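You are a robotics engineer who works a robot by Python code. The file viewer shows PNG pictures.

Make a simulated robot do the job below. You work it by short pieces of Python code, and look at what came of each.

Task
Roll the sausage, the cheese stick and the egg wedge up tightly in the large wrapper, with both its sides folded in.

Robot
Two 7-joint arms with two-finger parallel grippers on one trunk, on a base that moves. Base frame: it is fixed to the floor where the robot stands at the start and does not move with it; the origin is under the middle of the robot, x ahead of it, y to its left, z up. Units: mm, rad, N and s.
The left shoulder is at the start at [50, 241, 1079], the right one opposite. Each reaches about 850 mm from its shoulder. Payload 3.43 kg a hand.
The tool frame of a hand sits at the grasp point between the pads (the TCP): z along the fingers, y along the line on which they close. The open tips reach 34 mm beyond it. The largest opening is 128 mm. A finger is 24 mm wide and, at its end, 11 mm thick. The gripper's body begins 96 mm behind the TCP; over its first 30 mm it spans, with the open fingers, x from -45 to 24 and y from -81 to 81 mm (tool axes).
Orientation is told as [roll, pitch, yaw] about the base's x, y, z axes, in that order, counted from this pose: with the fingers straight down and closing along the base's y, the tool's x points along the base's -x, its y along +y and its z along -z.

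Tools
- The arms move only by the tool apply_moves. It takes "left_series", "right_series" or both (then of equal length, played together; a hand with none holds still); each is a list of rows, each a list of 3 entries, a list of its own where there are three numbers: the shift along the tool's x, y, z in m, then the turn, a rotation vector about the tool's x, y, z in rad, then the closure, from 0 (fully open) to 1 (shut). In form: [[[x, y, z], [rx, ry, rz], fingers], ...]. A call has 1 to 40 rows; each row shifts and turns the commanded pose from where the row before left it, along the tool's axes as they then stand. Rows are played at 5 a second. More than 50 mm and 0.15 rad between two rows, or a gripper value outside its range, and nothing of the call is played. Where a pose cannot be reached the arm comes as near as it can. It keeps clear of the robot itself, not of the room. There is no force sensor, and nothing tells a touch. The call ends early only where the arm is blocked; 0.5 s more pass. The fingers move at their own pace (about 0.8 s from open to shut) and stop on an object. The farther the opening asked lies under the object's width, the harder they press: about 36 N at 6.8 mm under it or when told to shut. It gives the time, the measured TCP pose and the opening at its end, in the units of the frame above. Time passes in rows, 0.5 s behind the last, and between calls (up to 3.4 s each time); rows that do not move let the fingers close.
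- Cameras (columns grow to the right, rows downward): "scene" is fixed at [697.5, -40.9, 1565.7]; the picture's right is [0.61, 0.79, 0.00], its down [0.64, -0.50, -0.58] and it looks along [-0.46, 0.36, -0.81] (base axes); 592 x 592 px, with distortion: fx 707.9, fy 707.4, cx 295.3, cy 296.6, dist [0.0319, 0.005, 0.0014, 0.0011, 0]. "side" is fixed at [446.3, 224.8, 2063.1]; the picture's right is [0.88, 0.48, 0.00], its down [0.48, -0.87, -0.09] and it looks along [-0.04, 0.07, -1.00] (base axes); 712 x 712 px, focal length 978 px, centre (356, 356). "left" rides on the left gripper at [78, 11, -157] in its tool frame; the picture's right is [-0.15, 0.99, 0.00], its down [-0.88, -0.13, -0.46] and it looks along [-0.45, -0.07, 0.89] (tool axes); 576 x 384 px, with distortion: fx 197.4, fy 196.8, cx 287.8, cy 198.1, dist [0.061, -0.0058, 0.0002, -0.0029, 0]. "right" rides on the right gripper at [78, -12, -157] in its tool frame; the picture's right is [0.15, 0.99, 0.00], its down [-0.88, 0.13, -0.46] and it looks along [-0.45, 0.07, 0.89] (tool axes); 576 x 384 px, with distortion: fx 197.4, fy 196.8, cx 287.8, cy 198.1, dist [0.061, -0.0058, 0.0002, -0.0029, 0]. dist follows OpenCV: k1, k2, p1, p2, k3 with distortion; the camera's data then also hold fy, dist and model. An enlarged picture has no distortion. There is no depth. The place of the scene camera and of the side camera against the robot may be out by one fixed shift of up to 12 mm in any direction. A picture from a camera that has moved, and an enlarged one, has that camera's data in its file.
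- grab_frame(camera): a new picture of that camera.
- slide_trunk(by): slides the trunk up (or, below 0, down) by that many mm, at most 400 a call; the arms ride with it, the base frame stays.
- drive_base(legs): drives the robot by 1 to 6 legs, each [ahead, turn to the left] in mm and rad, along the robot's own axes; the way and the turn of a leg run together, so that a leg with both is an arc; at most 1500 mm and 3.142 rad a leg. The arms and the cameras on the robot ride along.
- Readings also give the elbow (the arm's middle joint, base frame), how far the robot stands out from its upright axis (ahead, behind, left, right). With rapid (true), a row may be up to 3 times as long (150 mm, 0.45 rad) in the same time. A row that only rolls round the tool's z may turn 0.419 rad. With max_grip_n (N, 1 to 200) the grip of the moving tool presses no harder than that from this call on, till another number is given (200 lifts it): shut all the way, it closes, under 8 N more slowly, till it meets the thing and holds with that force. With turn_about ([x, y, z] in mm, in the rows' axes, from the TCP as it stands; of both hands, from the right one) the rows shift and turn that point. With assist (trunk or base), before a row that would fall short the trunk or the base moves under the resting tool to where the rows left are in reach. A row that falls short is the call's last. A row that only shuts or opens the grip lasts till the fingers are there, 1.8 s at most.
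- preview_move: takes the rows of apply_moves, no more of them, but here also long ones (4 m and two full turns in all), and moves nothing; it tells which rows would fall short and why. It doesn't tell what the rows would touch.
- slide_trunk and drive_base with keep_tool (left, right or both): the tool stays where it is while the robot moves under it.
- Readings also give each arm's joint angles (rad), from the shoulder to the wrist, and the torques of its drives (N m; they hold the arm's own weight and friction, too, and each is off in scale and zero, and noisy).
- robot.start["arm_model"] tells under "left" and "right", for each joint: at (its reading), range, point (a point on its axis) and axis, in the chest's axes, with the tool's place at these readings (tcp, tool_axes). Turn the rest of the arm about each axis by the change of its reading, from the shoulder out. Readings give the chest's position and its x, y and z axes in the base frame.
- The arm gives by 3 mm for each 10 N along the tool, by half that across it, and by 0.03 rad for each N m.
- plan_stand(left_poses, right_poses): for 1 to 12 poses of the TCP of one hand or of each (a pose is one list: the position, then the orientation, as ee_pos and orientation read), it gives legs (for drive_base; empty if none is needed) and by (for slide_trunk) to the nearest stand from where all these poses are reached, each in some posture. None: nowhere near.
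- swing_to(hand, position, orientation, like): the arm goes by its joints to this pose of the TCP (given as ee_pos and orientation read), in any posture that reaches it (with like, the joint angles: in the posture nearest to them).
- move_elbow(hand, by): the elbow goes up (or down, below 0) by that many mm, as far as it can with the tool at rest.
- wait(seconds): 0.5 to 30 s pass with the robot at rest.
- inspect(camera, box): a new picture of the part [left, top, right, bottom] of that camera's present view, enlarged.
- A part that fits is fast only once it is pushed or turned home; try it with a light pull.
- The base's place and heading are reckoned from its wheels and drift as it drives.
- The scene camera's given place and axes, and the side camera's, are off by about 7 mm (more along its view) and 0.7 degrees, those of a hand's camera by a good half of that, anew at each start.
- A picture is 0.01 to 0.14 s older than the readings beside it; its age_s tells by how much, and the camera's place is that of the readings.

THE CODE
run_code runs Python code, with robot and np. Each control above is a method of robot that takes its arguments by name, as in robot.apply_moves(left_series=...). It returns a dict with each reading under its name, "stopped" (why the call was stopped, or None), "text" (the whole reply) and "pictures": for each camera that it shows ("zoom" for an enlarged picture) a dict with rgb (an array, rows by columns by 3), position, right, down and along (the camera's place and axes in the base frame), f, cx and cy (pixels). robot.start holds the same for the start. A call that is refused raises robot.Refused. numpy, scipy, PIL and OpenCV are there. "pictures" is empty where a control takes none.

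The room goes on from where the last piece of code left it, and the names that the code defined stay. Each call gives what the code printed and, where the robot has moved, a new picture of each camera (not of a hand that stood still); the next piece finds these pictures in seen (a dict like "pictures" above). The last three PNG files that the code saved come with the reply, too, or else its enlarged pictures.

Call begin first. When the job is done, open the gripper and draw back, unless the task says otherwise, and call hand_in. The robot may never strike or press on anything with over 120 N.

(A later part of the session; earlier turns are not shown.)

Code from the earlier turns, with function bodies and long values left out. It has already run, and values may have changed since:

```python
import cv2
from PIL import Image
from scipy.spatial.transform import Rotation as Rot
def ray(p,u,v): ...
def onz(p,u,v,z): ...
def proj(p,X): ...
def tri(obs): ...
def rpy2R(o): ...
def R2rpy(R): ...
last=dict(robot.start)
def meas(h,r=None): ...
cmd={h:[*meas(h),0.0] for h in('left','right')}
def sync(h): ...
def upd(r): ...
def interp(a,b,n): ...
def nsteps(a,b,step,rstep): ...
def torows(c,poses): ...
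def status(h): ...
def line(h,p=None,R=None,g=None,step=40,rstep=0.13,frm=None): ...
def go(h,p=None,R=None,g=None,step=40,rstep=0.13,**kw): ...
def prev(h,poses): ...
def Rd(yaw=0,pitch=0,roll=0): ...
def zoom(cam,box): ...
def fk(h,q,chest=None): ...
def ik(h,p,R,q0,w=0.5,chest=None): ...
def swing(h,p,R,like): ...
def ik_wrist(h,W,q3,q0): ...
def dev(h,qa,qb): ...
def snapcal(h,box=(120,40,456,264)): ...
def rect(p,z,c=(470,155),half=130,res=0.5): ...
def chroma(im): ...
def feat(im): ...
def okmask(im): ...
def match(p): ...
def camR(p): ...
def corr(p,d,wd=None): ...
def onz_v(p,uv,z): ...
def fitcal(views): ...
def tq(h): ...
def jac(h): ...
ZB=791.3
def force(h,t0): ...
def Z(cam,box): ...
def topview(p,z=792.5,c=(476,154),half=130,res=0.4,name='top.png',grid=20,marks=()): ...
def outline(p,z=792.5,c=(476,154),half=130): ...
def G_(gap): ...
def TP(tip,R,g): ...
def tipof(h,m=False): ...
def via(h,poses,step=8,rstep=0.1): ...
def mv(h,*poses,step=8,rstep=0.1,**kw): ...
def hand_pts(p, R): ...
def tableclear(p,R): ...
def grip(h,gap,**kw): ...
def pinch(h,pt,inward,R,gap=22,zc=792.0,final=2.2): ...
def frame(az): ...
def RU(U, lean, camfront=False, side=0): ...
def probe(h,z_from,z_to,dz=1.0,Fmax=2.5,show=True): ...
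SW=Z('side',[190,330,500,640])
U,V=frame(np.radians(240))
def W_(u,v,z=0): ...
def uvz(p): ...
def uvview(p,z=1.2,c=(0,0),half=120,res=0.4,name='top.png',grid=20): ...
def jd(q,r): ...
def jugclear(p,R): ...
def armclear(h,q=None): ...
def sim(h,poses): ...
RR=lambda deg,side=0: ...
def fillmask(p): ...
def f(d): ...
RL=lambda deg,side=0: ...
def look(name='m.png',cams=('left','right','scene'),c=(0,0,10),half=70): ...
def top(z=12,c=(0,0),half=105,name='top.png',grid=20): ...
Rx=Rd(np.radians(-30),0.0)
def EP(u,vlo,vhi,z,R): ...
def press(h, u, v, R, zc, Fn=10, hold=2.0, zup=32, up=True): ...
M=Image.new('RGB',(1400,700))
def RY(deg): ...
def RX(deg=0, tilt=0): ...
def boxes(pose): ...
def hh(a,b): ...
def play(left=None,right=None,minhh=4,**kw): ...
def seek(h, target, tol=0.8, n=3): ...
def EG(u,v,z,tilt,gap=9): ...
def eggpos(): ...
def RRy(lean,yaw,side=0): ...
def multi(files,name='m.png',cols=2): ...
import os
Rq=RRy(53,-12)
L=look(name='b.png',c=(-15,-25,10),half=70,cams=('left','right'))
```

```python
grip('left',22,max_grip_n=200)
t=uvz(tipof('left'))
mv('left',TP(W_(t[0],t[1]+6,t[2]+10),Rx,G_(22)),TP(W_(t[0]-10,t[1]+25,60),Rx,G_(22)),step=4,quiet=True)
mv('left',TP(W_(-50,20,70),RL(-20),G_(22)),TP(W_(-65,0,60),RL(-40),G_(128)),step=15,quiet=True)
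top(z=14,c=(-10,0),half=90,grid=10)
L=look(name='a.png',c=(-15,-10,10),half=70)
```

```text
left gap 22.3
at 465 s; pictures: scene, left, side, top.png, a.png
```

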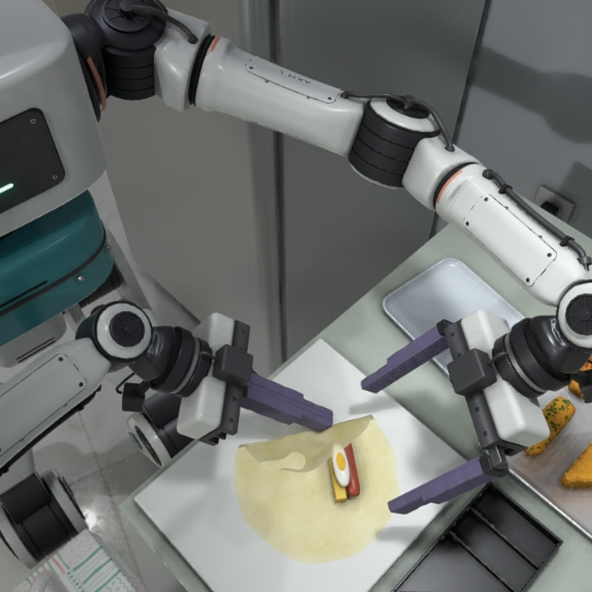

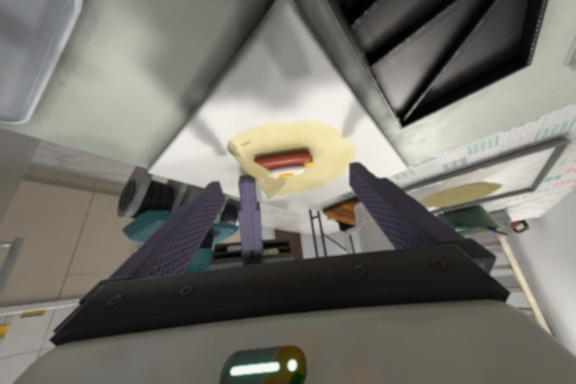

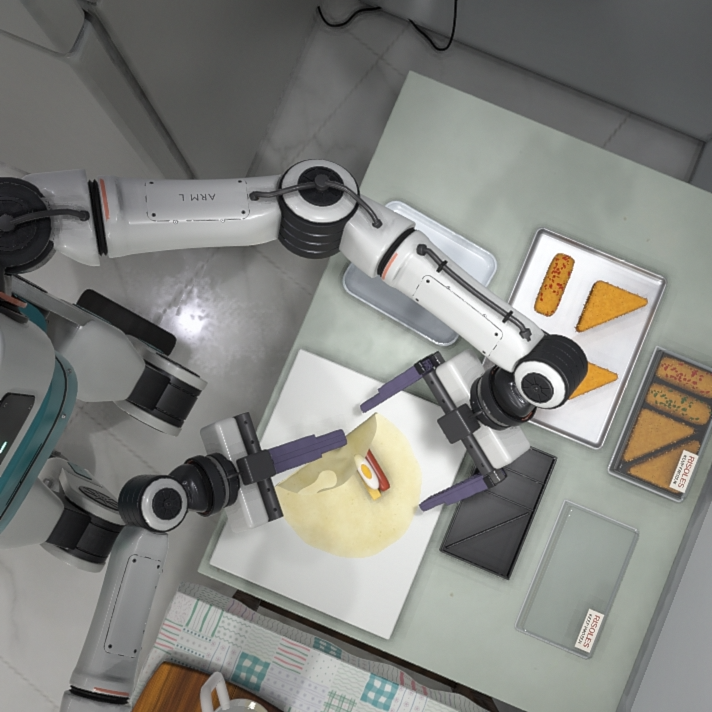

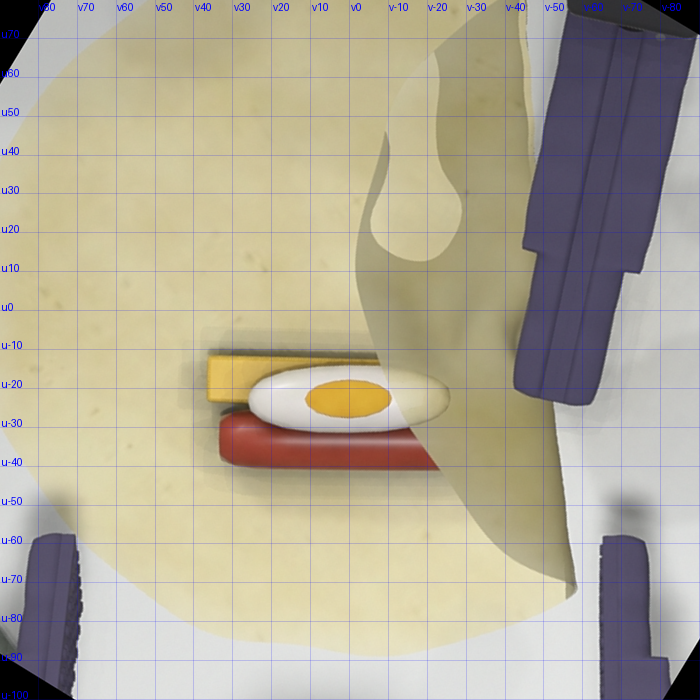

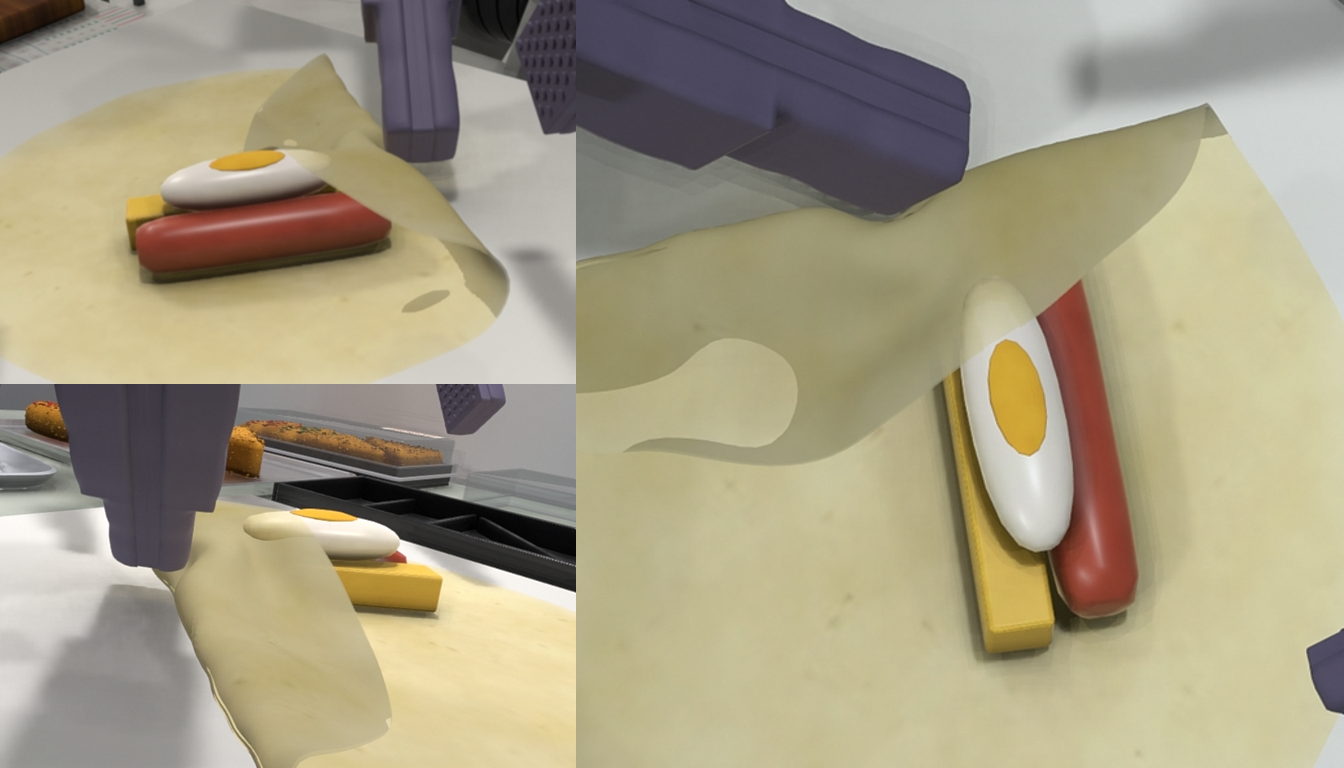

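```python
now=Z('side',[250,380,450,580])
def enh(I):
    a=np.array(I).astype(np.float32);g=cv2.GaussianBlur(a,(0,0),12);return Image.fromarray(np.clip(g+(a-g)*3,0,255).astype(np.uint8))
A1=uvview(SW,z=1.2,half=110,res=0.315,name=None,grid=50);A2=uvview(now,z=1.2,half=110,res=0.315,name=None,grid=50)
M=Image.new('RGB',(1400,700));M.paste(enh(A1),(0,0));M.paste(enh(A2),(700,0));M.save('m.png')
a=Z('left',[215,110,375,200]);Image.fromarray(a['rgb']).rotate(180).save('a.png')
```

```text
at 465 s; pictures: m.png, a.png
```

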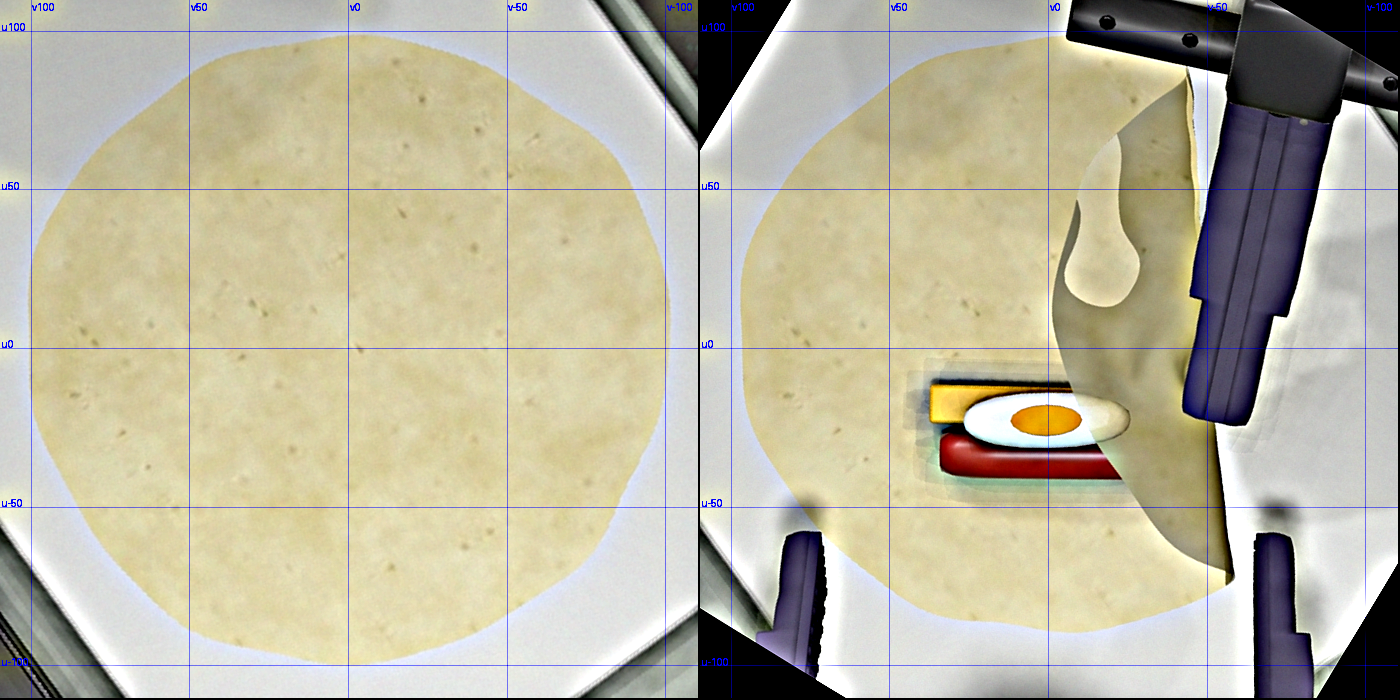

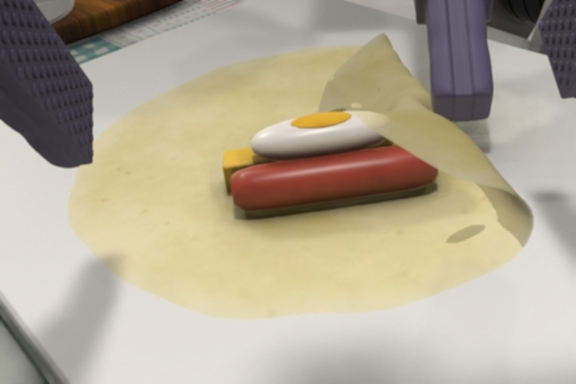

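```python
import inspect as _i
top(z=3,c=(0,10),half=115,name='top.png')
o=look('m.png',c=(-25,0,10),half=80)
print(uvz(tipof('left',True)),uvz(tipof('right',True)))
```

```text
[-65.3590718    1.68467698  59.47368345] [-17.88483245 -53.02749608  19.96482806]
at 465 s; pictures: top.png, m.png
```

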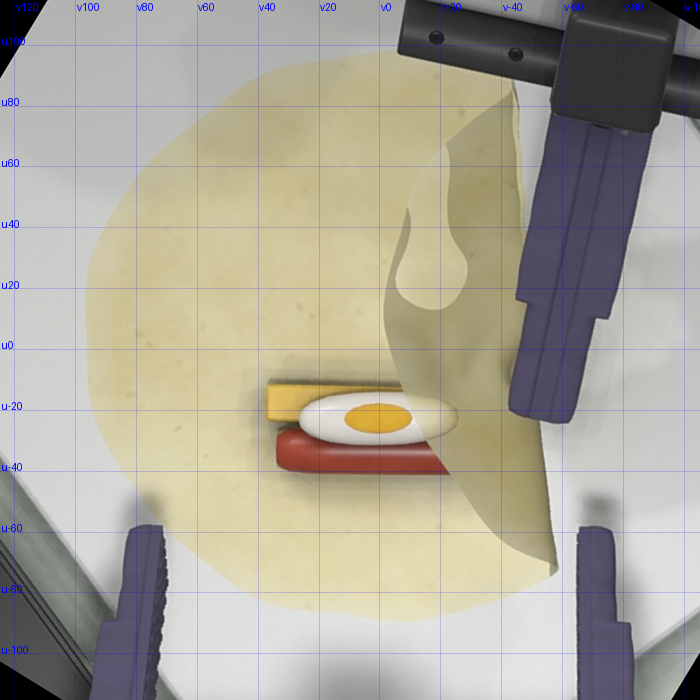

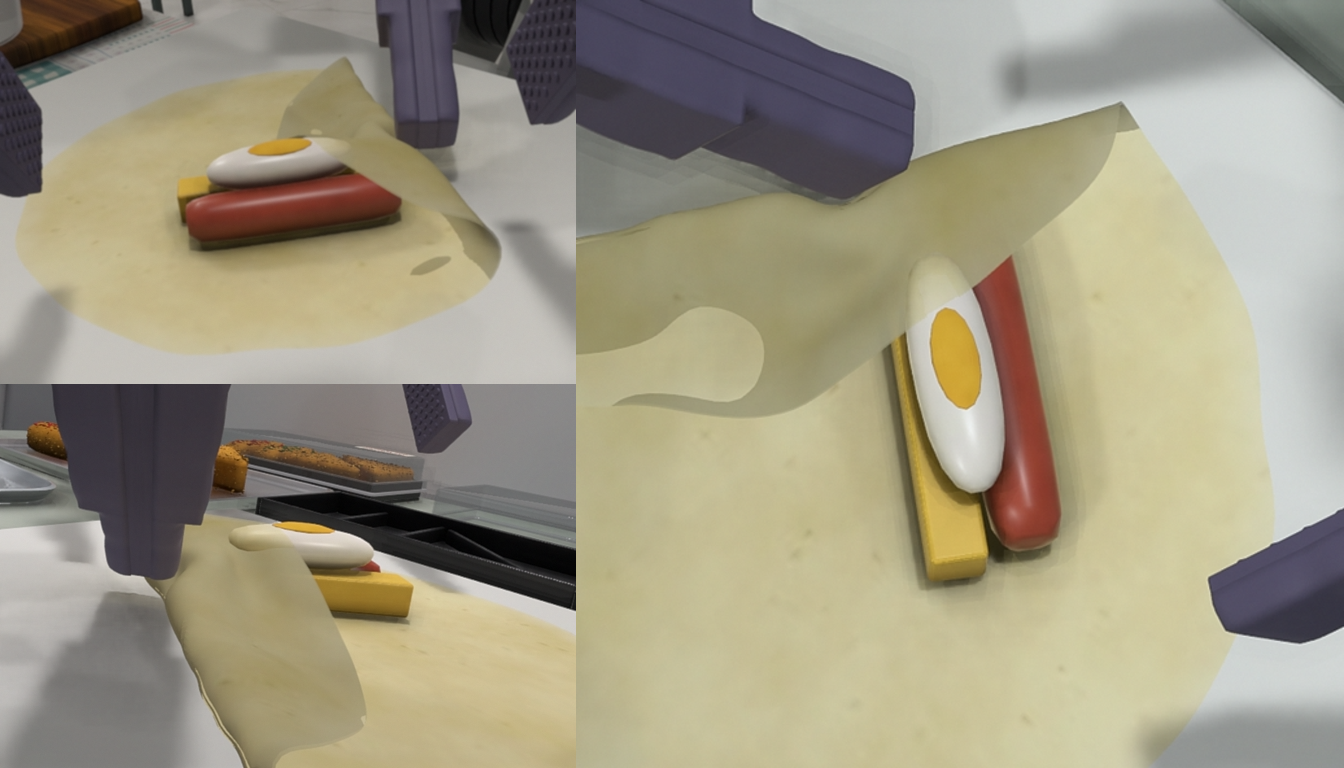

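```python
R=cmd['right'][1]
mv('right',TP(W_(-17,-60,21),R,1),TP(W_(-5,-62,45),R,1),step=5,quiet=True)
ps=via('right',[TP(W_(75,10,50),RRy(50,0),1)],step=12)
print(sim('right',ps))
play(right=ps,quiet=True)
top(z=6,c=(0,10),half=115,name='top.png')
o=look('m.png',c=(-10,0,10),half=80)
```

```text
(54, array([ 1.67,  0.46, -1.92,  2.07, -2.42,  0.62, -2.08]), 0.0, array([ 335., -362., 1108.]))
at 470 s; pictures: scene, right, side, top.png, m.png
```

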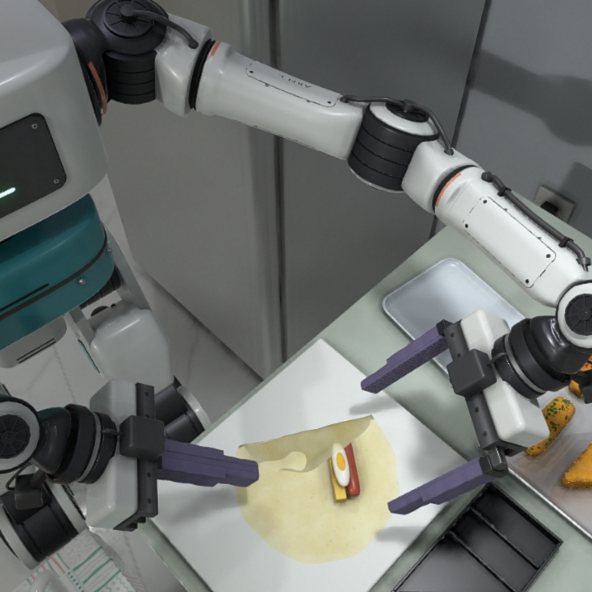

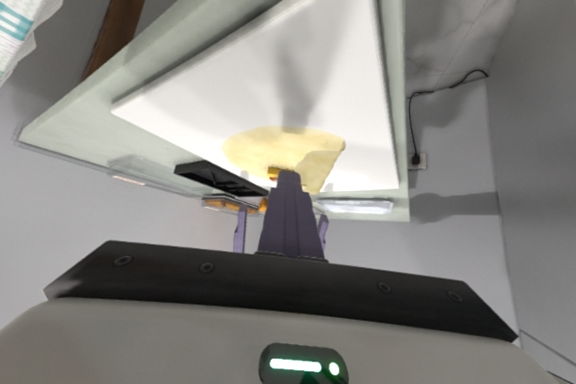

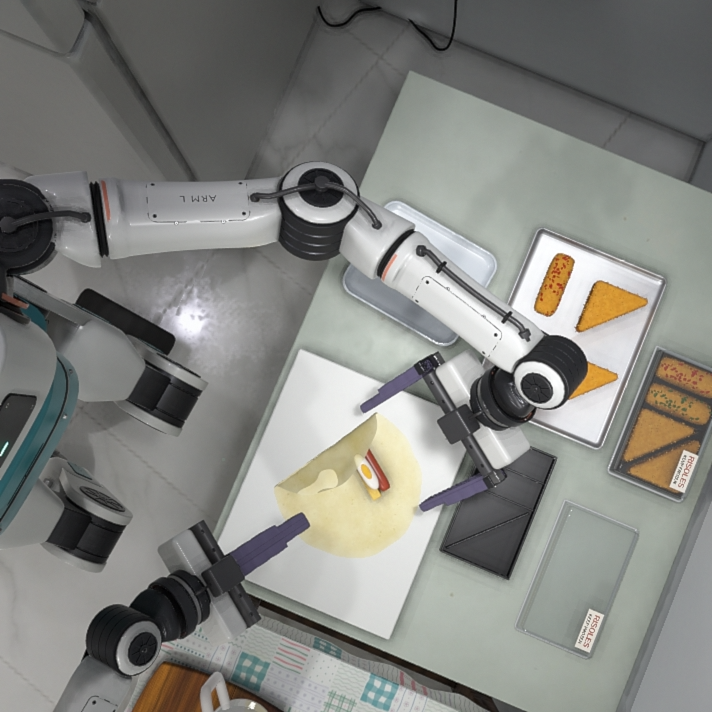

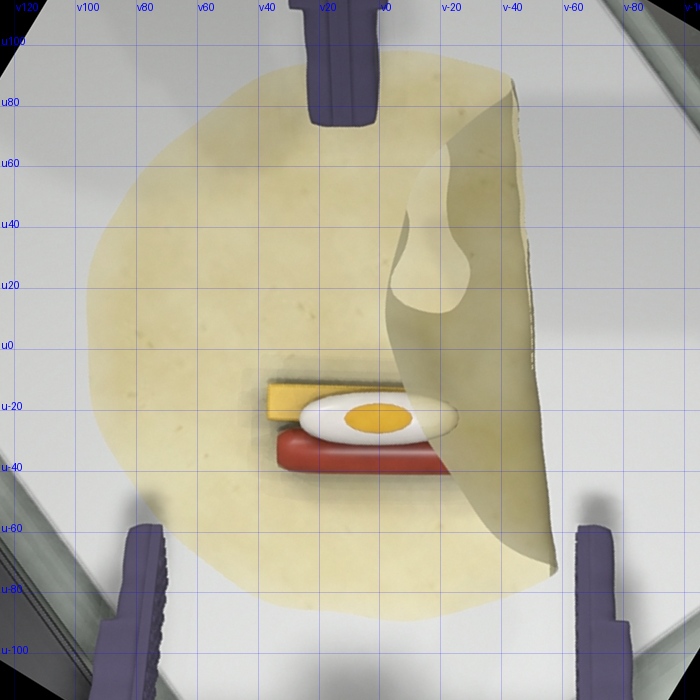

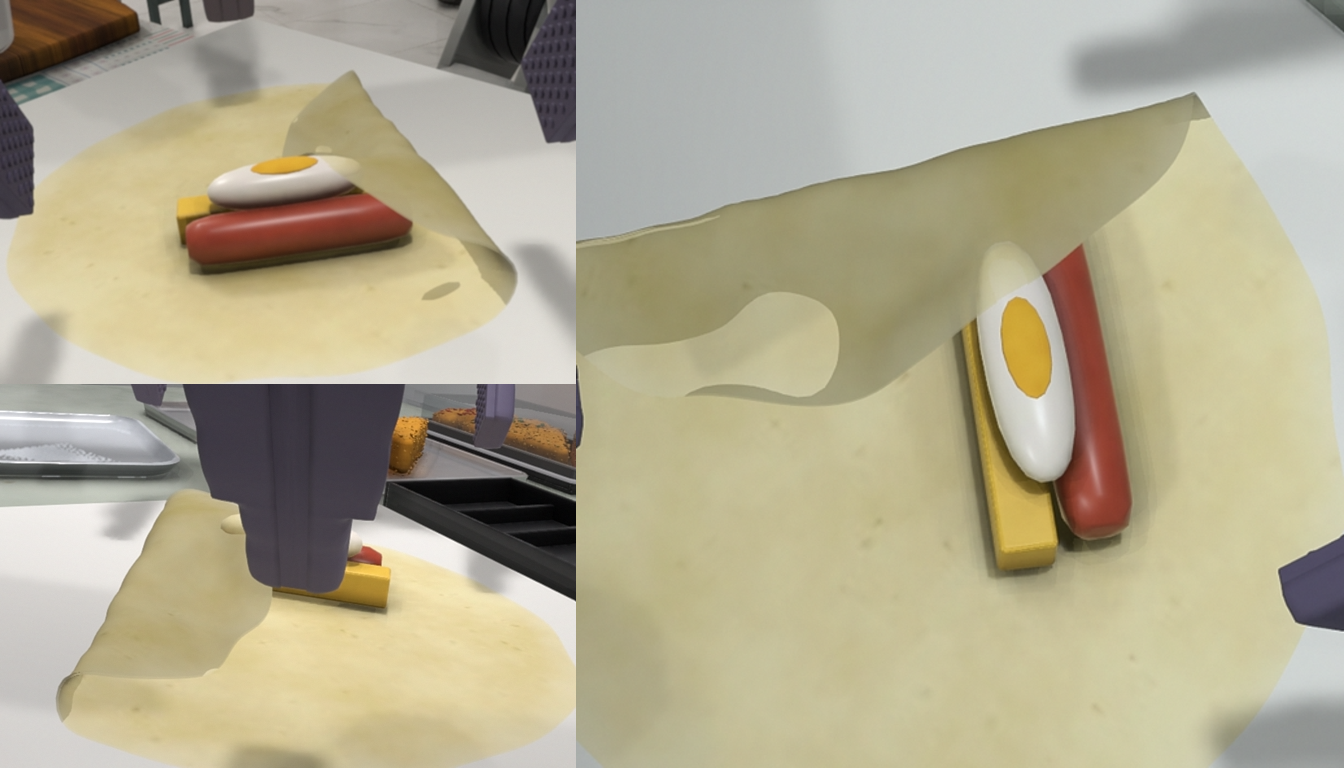

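```python
R=RL(-10)
mv('left',TP(W_(-50,20,70),RL(-30),G_(60)),TP(W_(10,79,45),R,G_(27)),step=15,quiet=True)
pinch('left',W_(10,66,0)[:2],-V[:2],R,gap=27,zc=ZB+2.9,final=2.0)
print(last['left_finger_gap'],uvz(tipof('left',True)))
o=look('m.png',c=(5,55,5),half=70)
```

```text
left gap 27.1
left pos [543.6 129.7 829.2] rpy [ 0.003 -0.172 -2.098] gap 27.1 err [0.2 0.3 1.5] [ 0.001 -0.004 -0.003]
F [-1.1 -0.9 -4.7]
left pos [533.  135.9 829.7] rpy [ 0.01  -0.172 -2.099] gap 2.6 err [0.4 0.2 2. ] [-0.003 -0.01  -0.003]
2.6 [ 9.5324953  67.54779574  4.90336424]
at 476 s; pictures: scene, left, side, m.png
```

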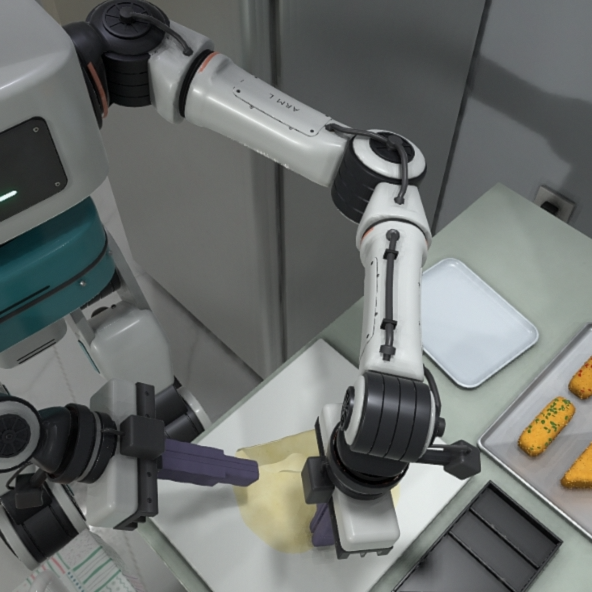

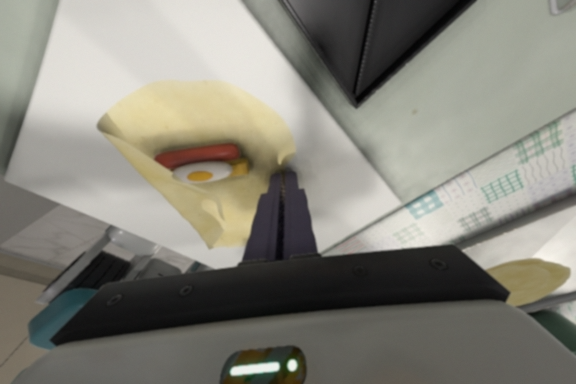

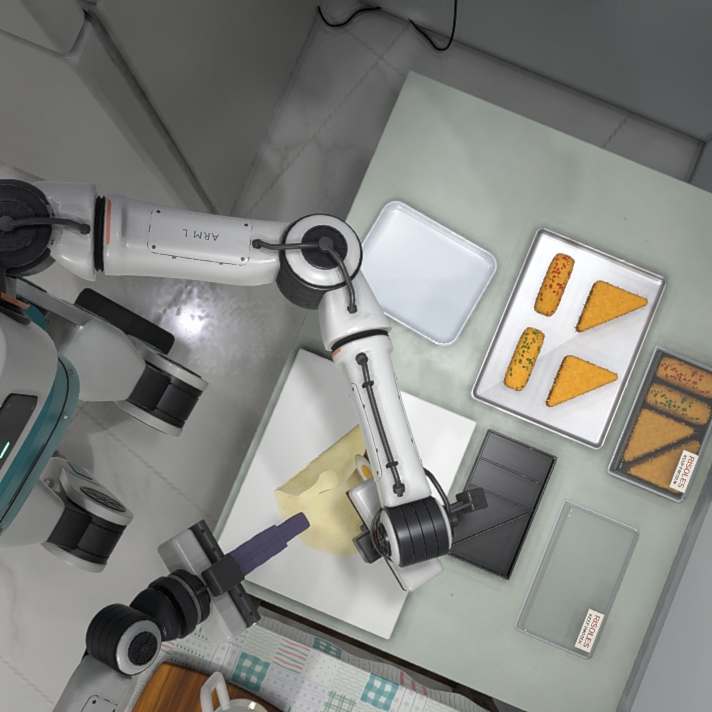

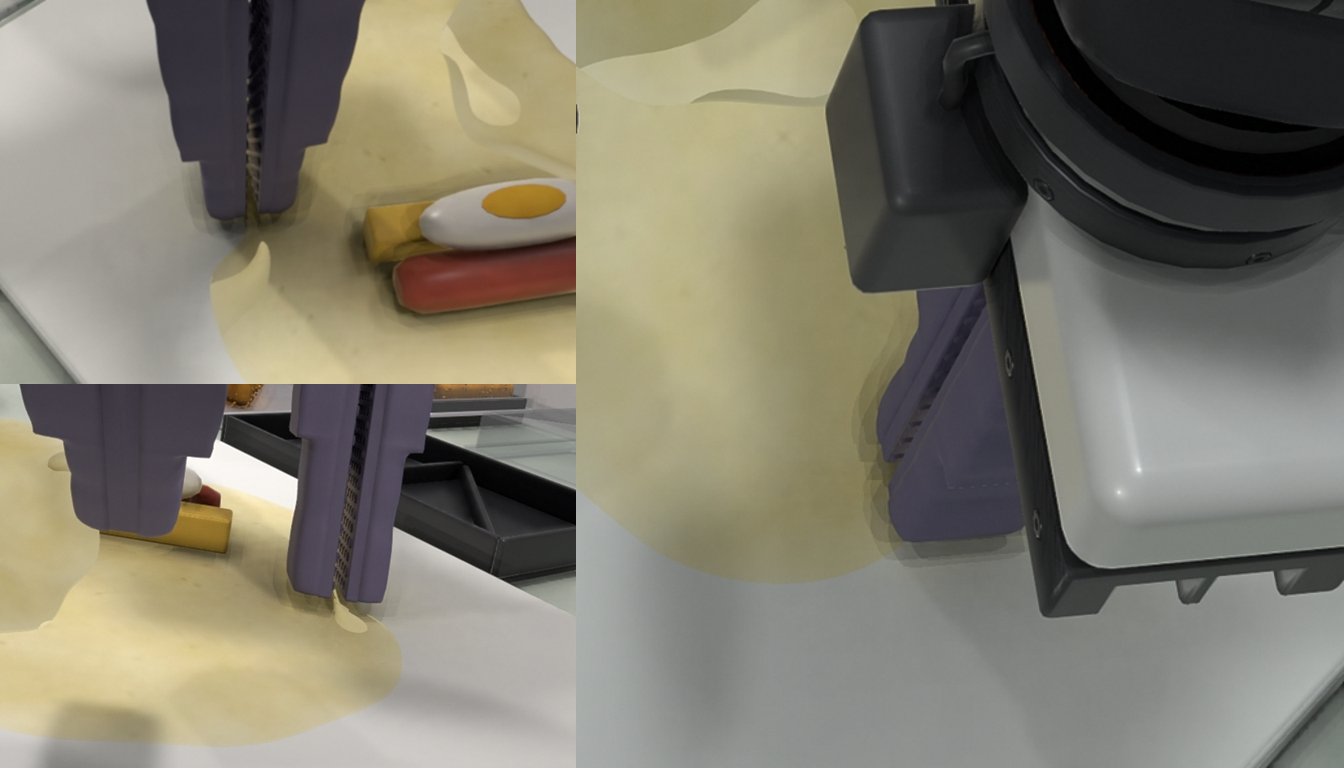

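```python
g=cmd['left'][2]
mv('left',TP(W_(10,64,14),RL(-10),g),TP(W_(10,55,25),RL(-10),g),TP(W_(10,42,31),RL(-10),g),TP(W_(10,32,31),RL(-10,10),g),step=4,quiet=True)
print(last['left_finger_gap'],uvz(tipof('left',True)))
o=look('m.png',c=(0,35,15),half=75)
```

```text
2.6 [ 9.23182599 32.31518614 29.6021338 ]
at 480 s; pictures: scene, left, side, m.png
```

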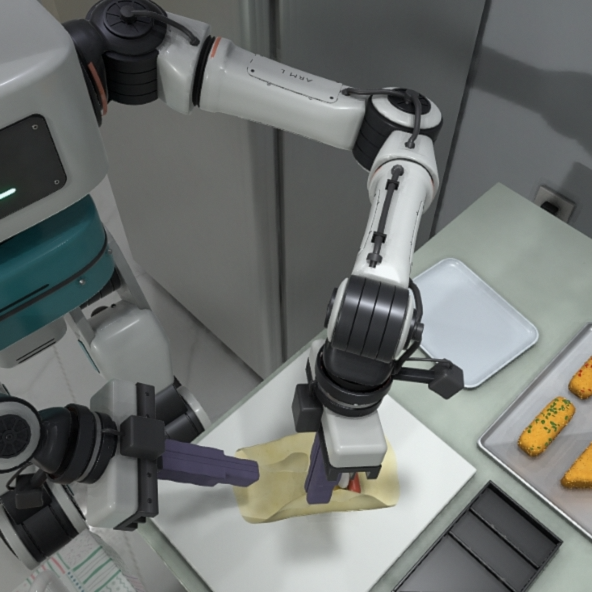

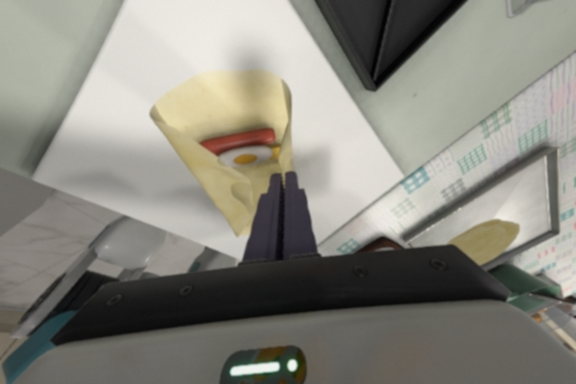

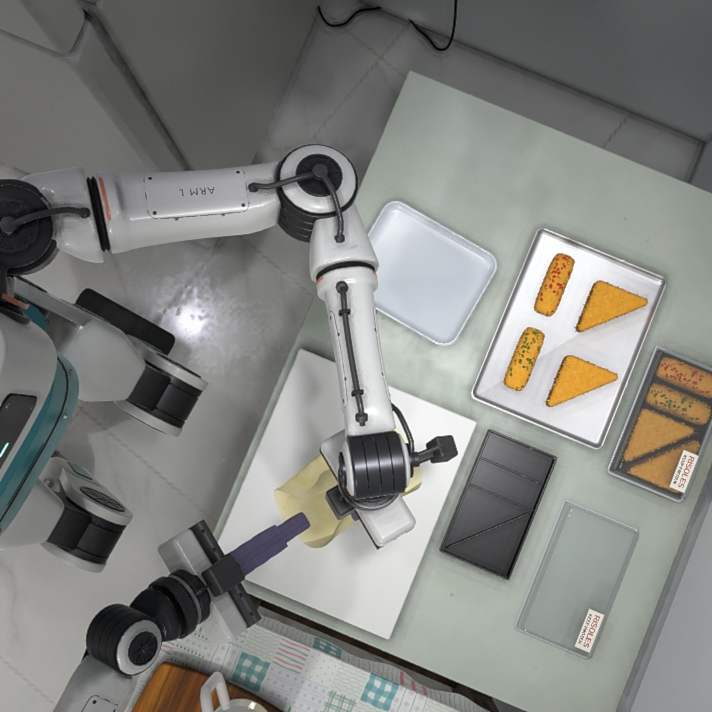

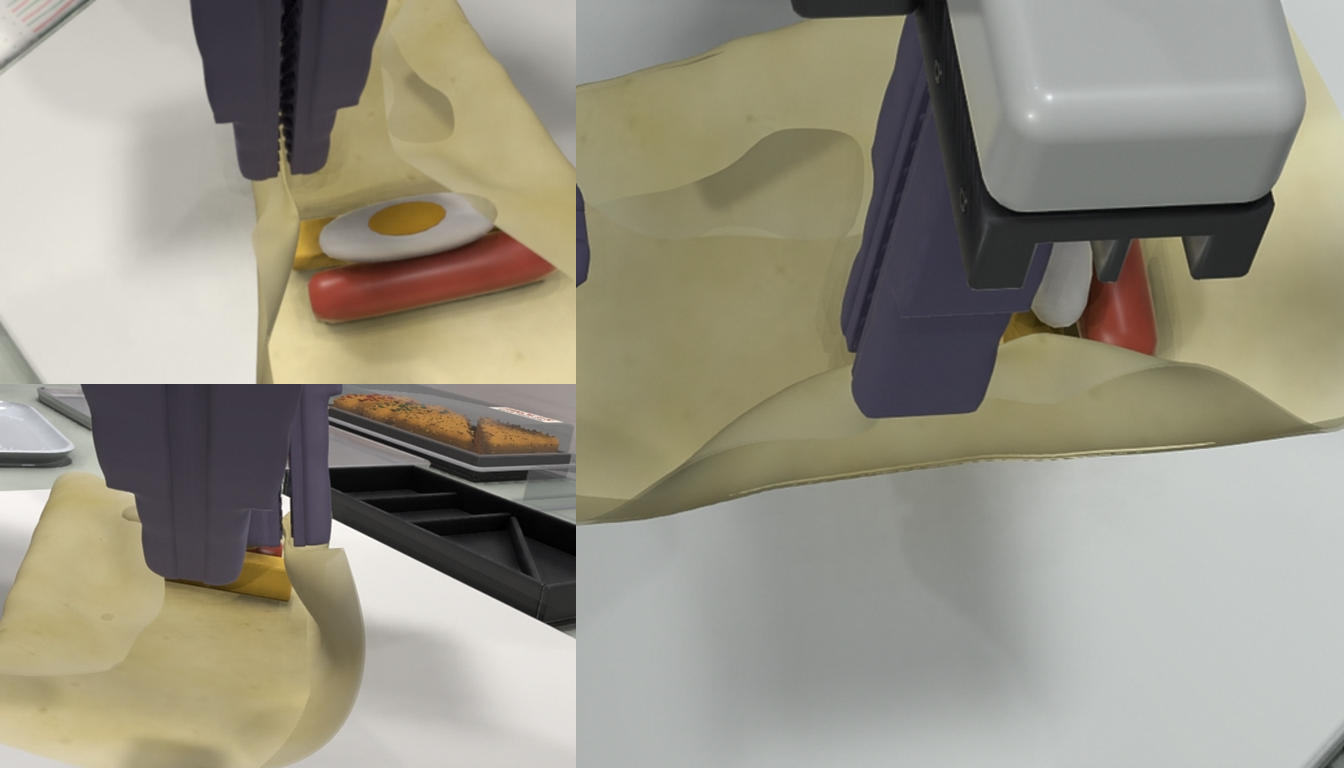

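```python
mv('left',TP(W_(10,24,28),RL(-10,22),g),TP(W_(10,17,24),RL(-10,30),g),step=4,quiet=True)
print(last['left_finger_gap'],uvz(tipof('left',True)))
top(z=10,c=(0,10),half=115,name='top.png')
o=look('m.png',c=(0,30,15),half=75)
```

```text
2.6 [ 9.51344021 16.96168969 22.87782087]
at 482 s; pictures: scene, left, side, top.png, m.png
```

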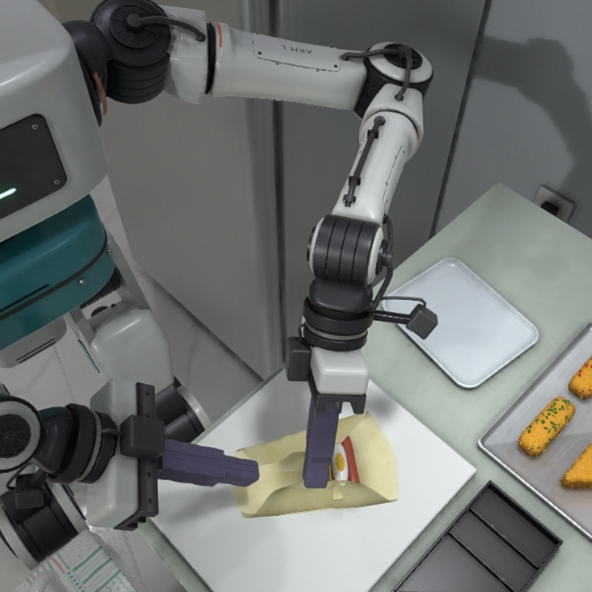

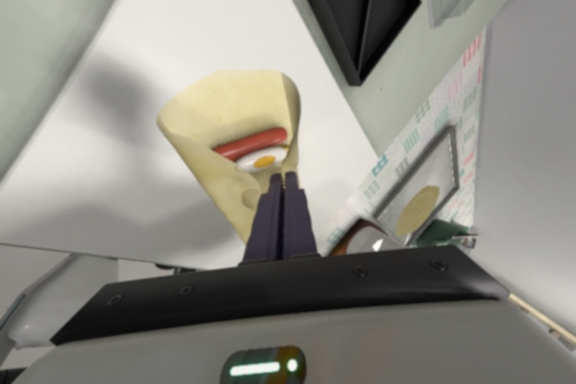

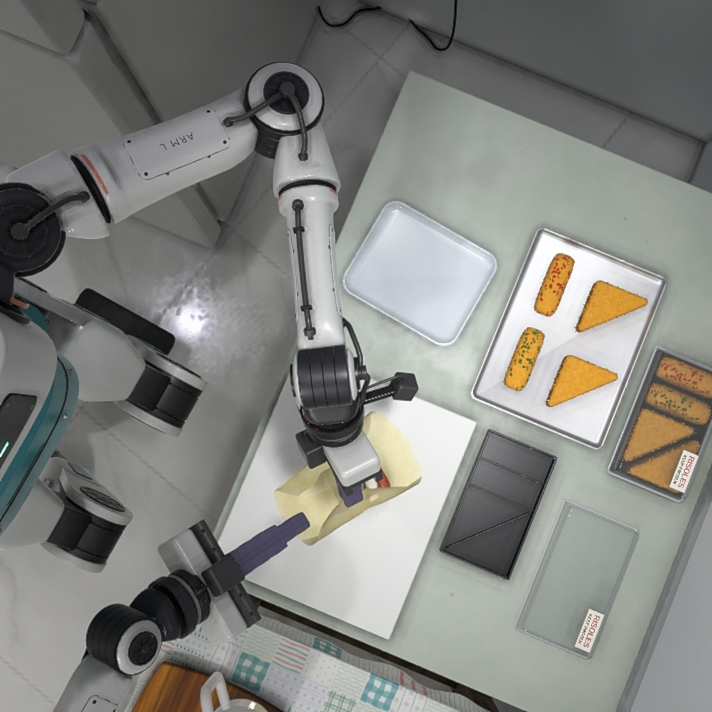

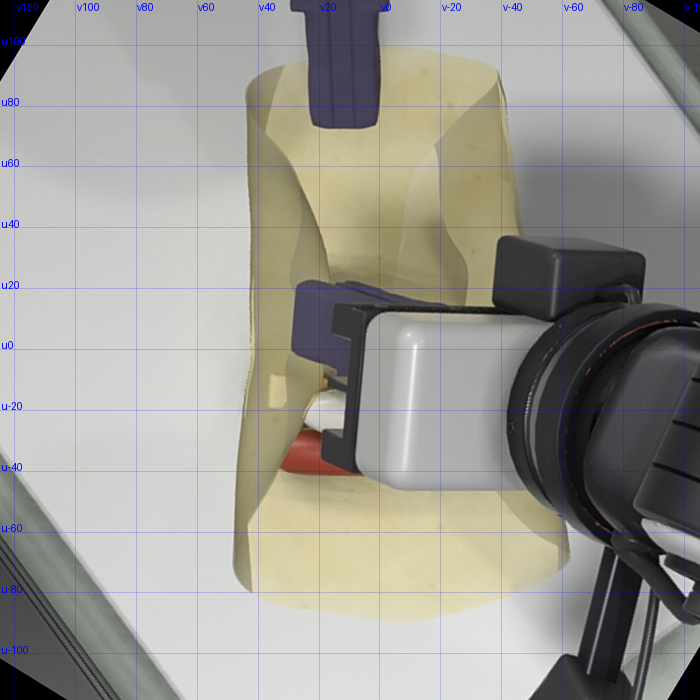

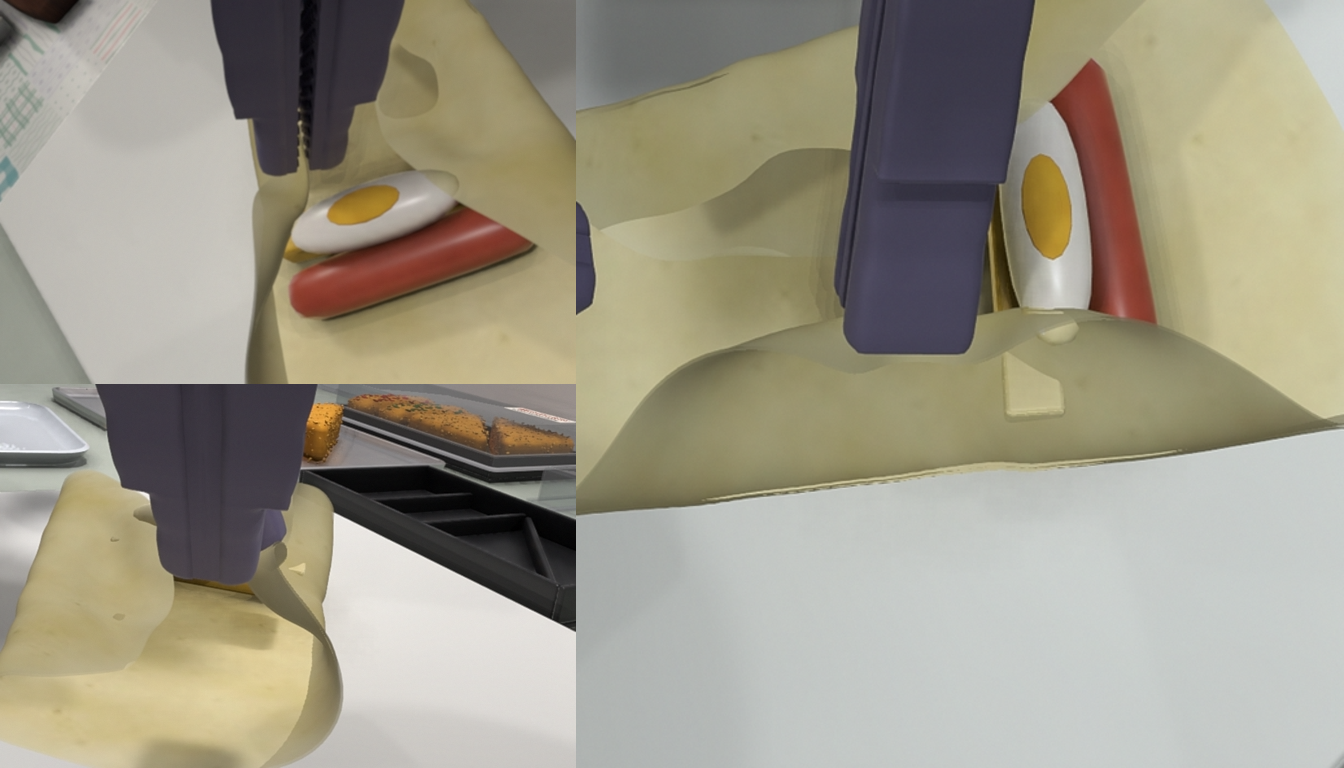

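```python
Rp=RRy(50,0)
mv('right',TP(W_(60,38,45),Rp,1),step=10,quiet=True)
press('right',48,37,Rp,11.8,Fn=6,hold=2.0,zup=34,up=False)
top(z=6,c=(0,10),half=115,name='top.png')
o=look('m.png',c=(10,30,12),half=75)
```

```text
Traceback (most recent call last):
  File "code68", line 10, in press
    mv(h,TP(W_(u,v,zc+2),R,g),step=3,quiet=True)
    ~~^^^^^^^^^^^^^^^^^^^^^^^^^^^^^^^^^^^^^^^^^^
  File "code29", line 13, in mv
    def mv(h,*poses,step=8,rstep=0.1,**kw): return play(**{h:via(h,poses,step,rstep)},**kw)
                                                   ~~~~^^^^^^^^^^^^^^^^^^^^^^^^^^^^^^^^^^^^
  File "code79", line 23, in play
    return _play3(left=left,right=right,**kw)
  File "code30", line 20, in play
    if j<12 or t<5: raise RuntimeError(f'{h} clearance jug {j:.0f} table {t:.0f}')
                    ^^^^^^^^^^^^^^^^^^^^^^^^^^^^^^^^^^^^^^^^^^^^^^^^^^^^^^^^^^^^^^
RuntimeError: right clearance jug 6 table 46
at 484 s; pictures: scene, right, side
```

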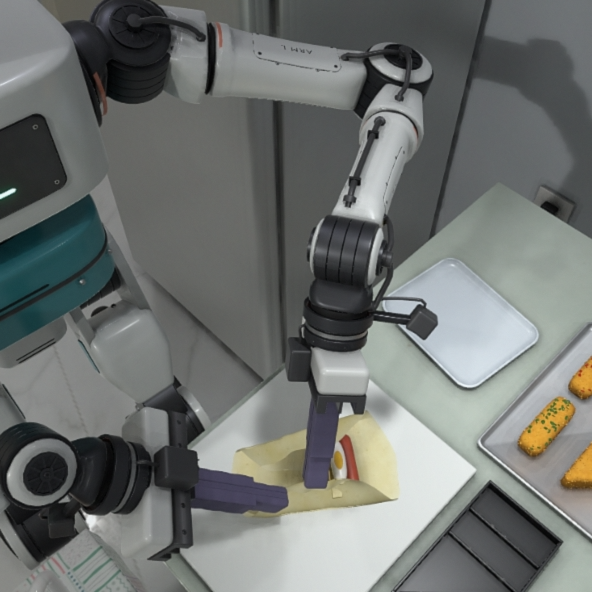

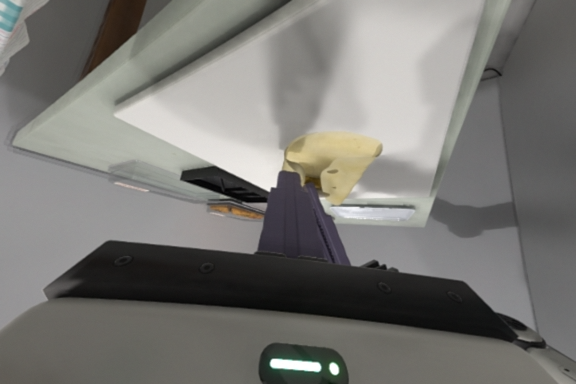

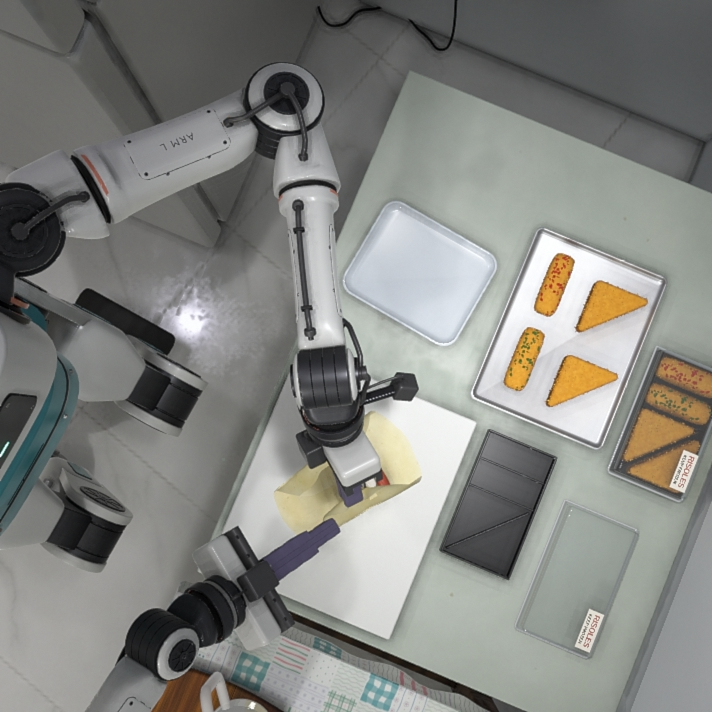

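```python
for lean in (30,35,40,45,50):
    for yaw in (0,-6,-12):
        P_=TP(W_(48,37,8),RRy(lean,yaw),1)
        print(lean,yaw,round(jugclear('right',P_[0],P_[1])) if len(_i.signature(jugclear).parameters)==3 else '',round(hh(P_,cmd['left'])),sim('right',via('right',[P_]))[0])
```

```text
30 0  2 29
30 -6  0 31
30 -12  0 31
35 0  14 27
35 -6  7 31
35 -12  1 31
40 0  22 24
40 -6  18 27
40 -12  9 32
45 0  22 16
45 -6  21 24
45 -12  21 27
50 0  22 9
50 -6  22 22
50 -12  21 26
at 484 s; pictures: none, as the robot has not moved
```

```python
Rp=RRy(43,-7)
P_=TP(W_(48,37,8),Rp,1);print(jugclear(P_[0],P_[1]),hh(P_,cmd['left']))
press('right',48,37,Rp,11.2,Fn=6,hold=2.0,zup=34,up=False)
top(z=6,c=(0,10),half=115,name='top.png')
o=look('m.png',c=(10,30,12),half=75)
```

```text
36.32498217943542 21.312143239653153
right press [47.2 35.6 10.1] F [-3.  -3.5 -2.8]
at 490 s; pictures: scene, right, side, top.png, m.png
```

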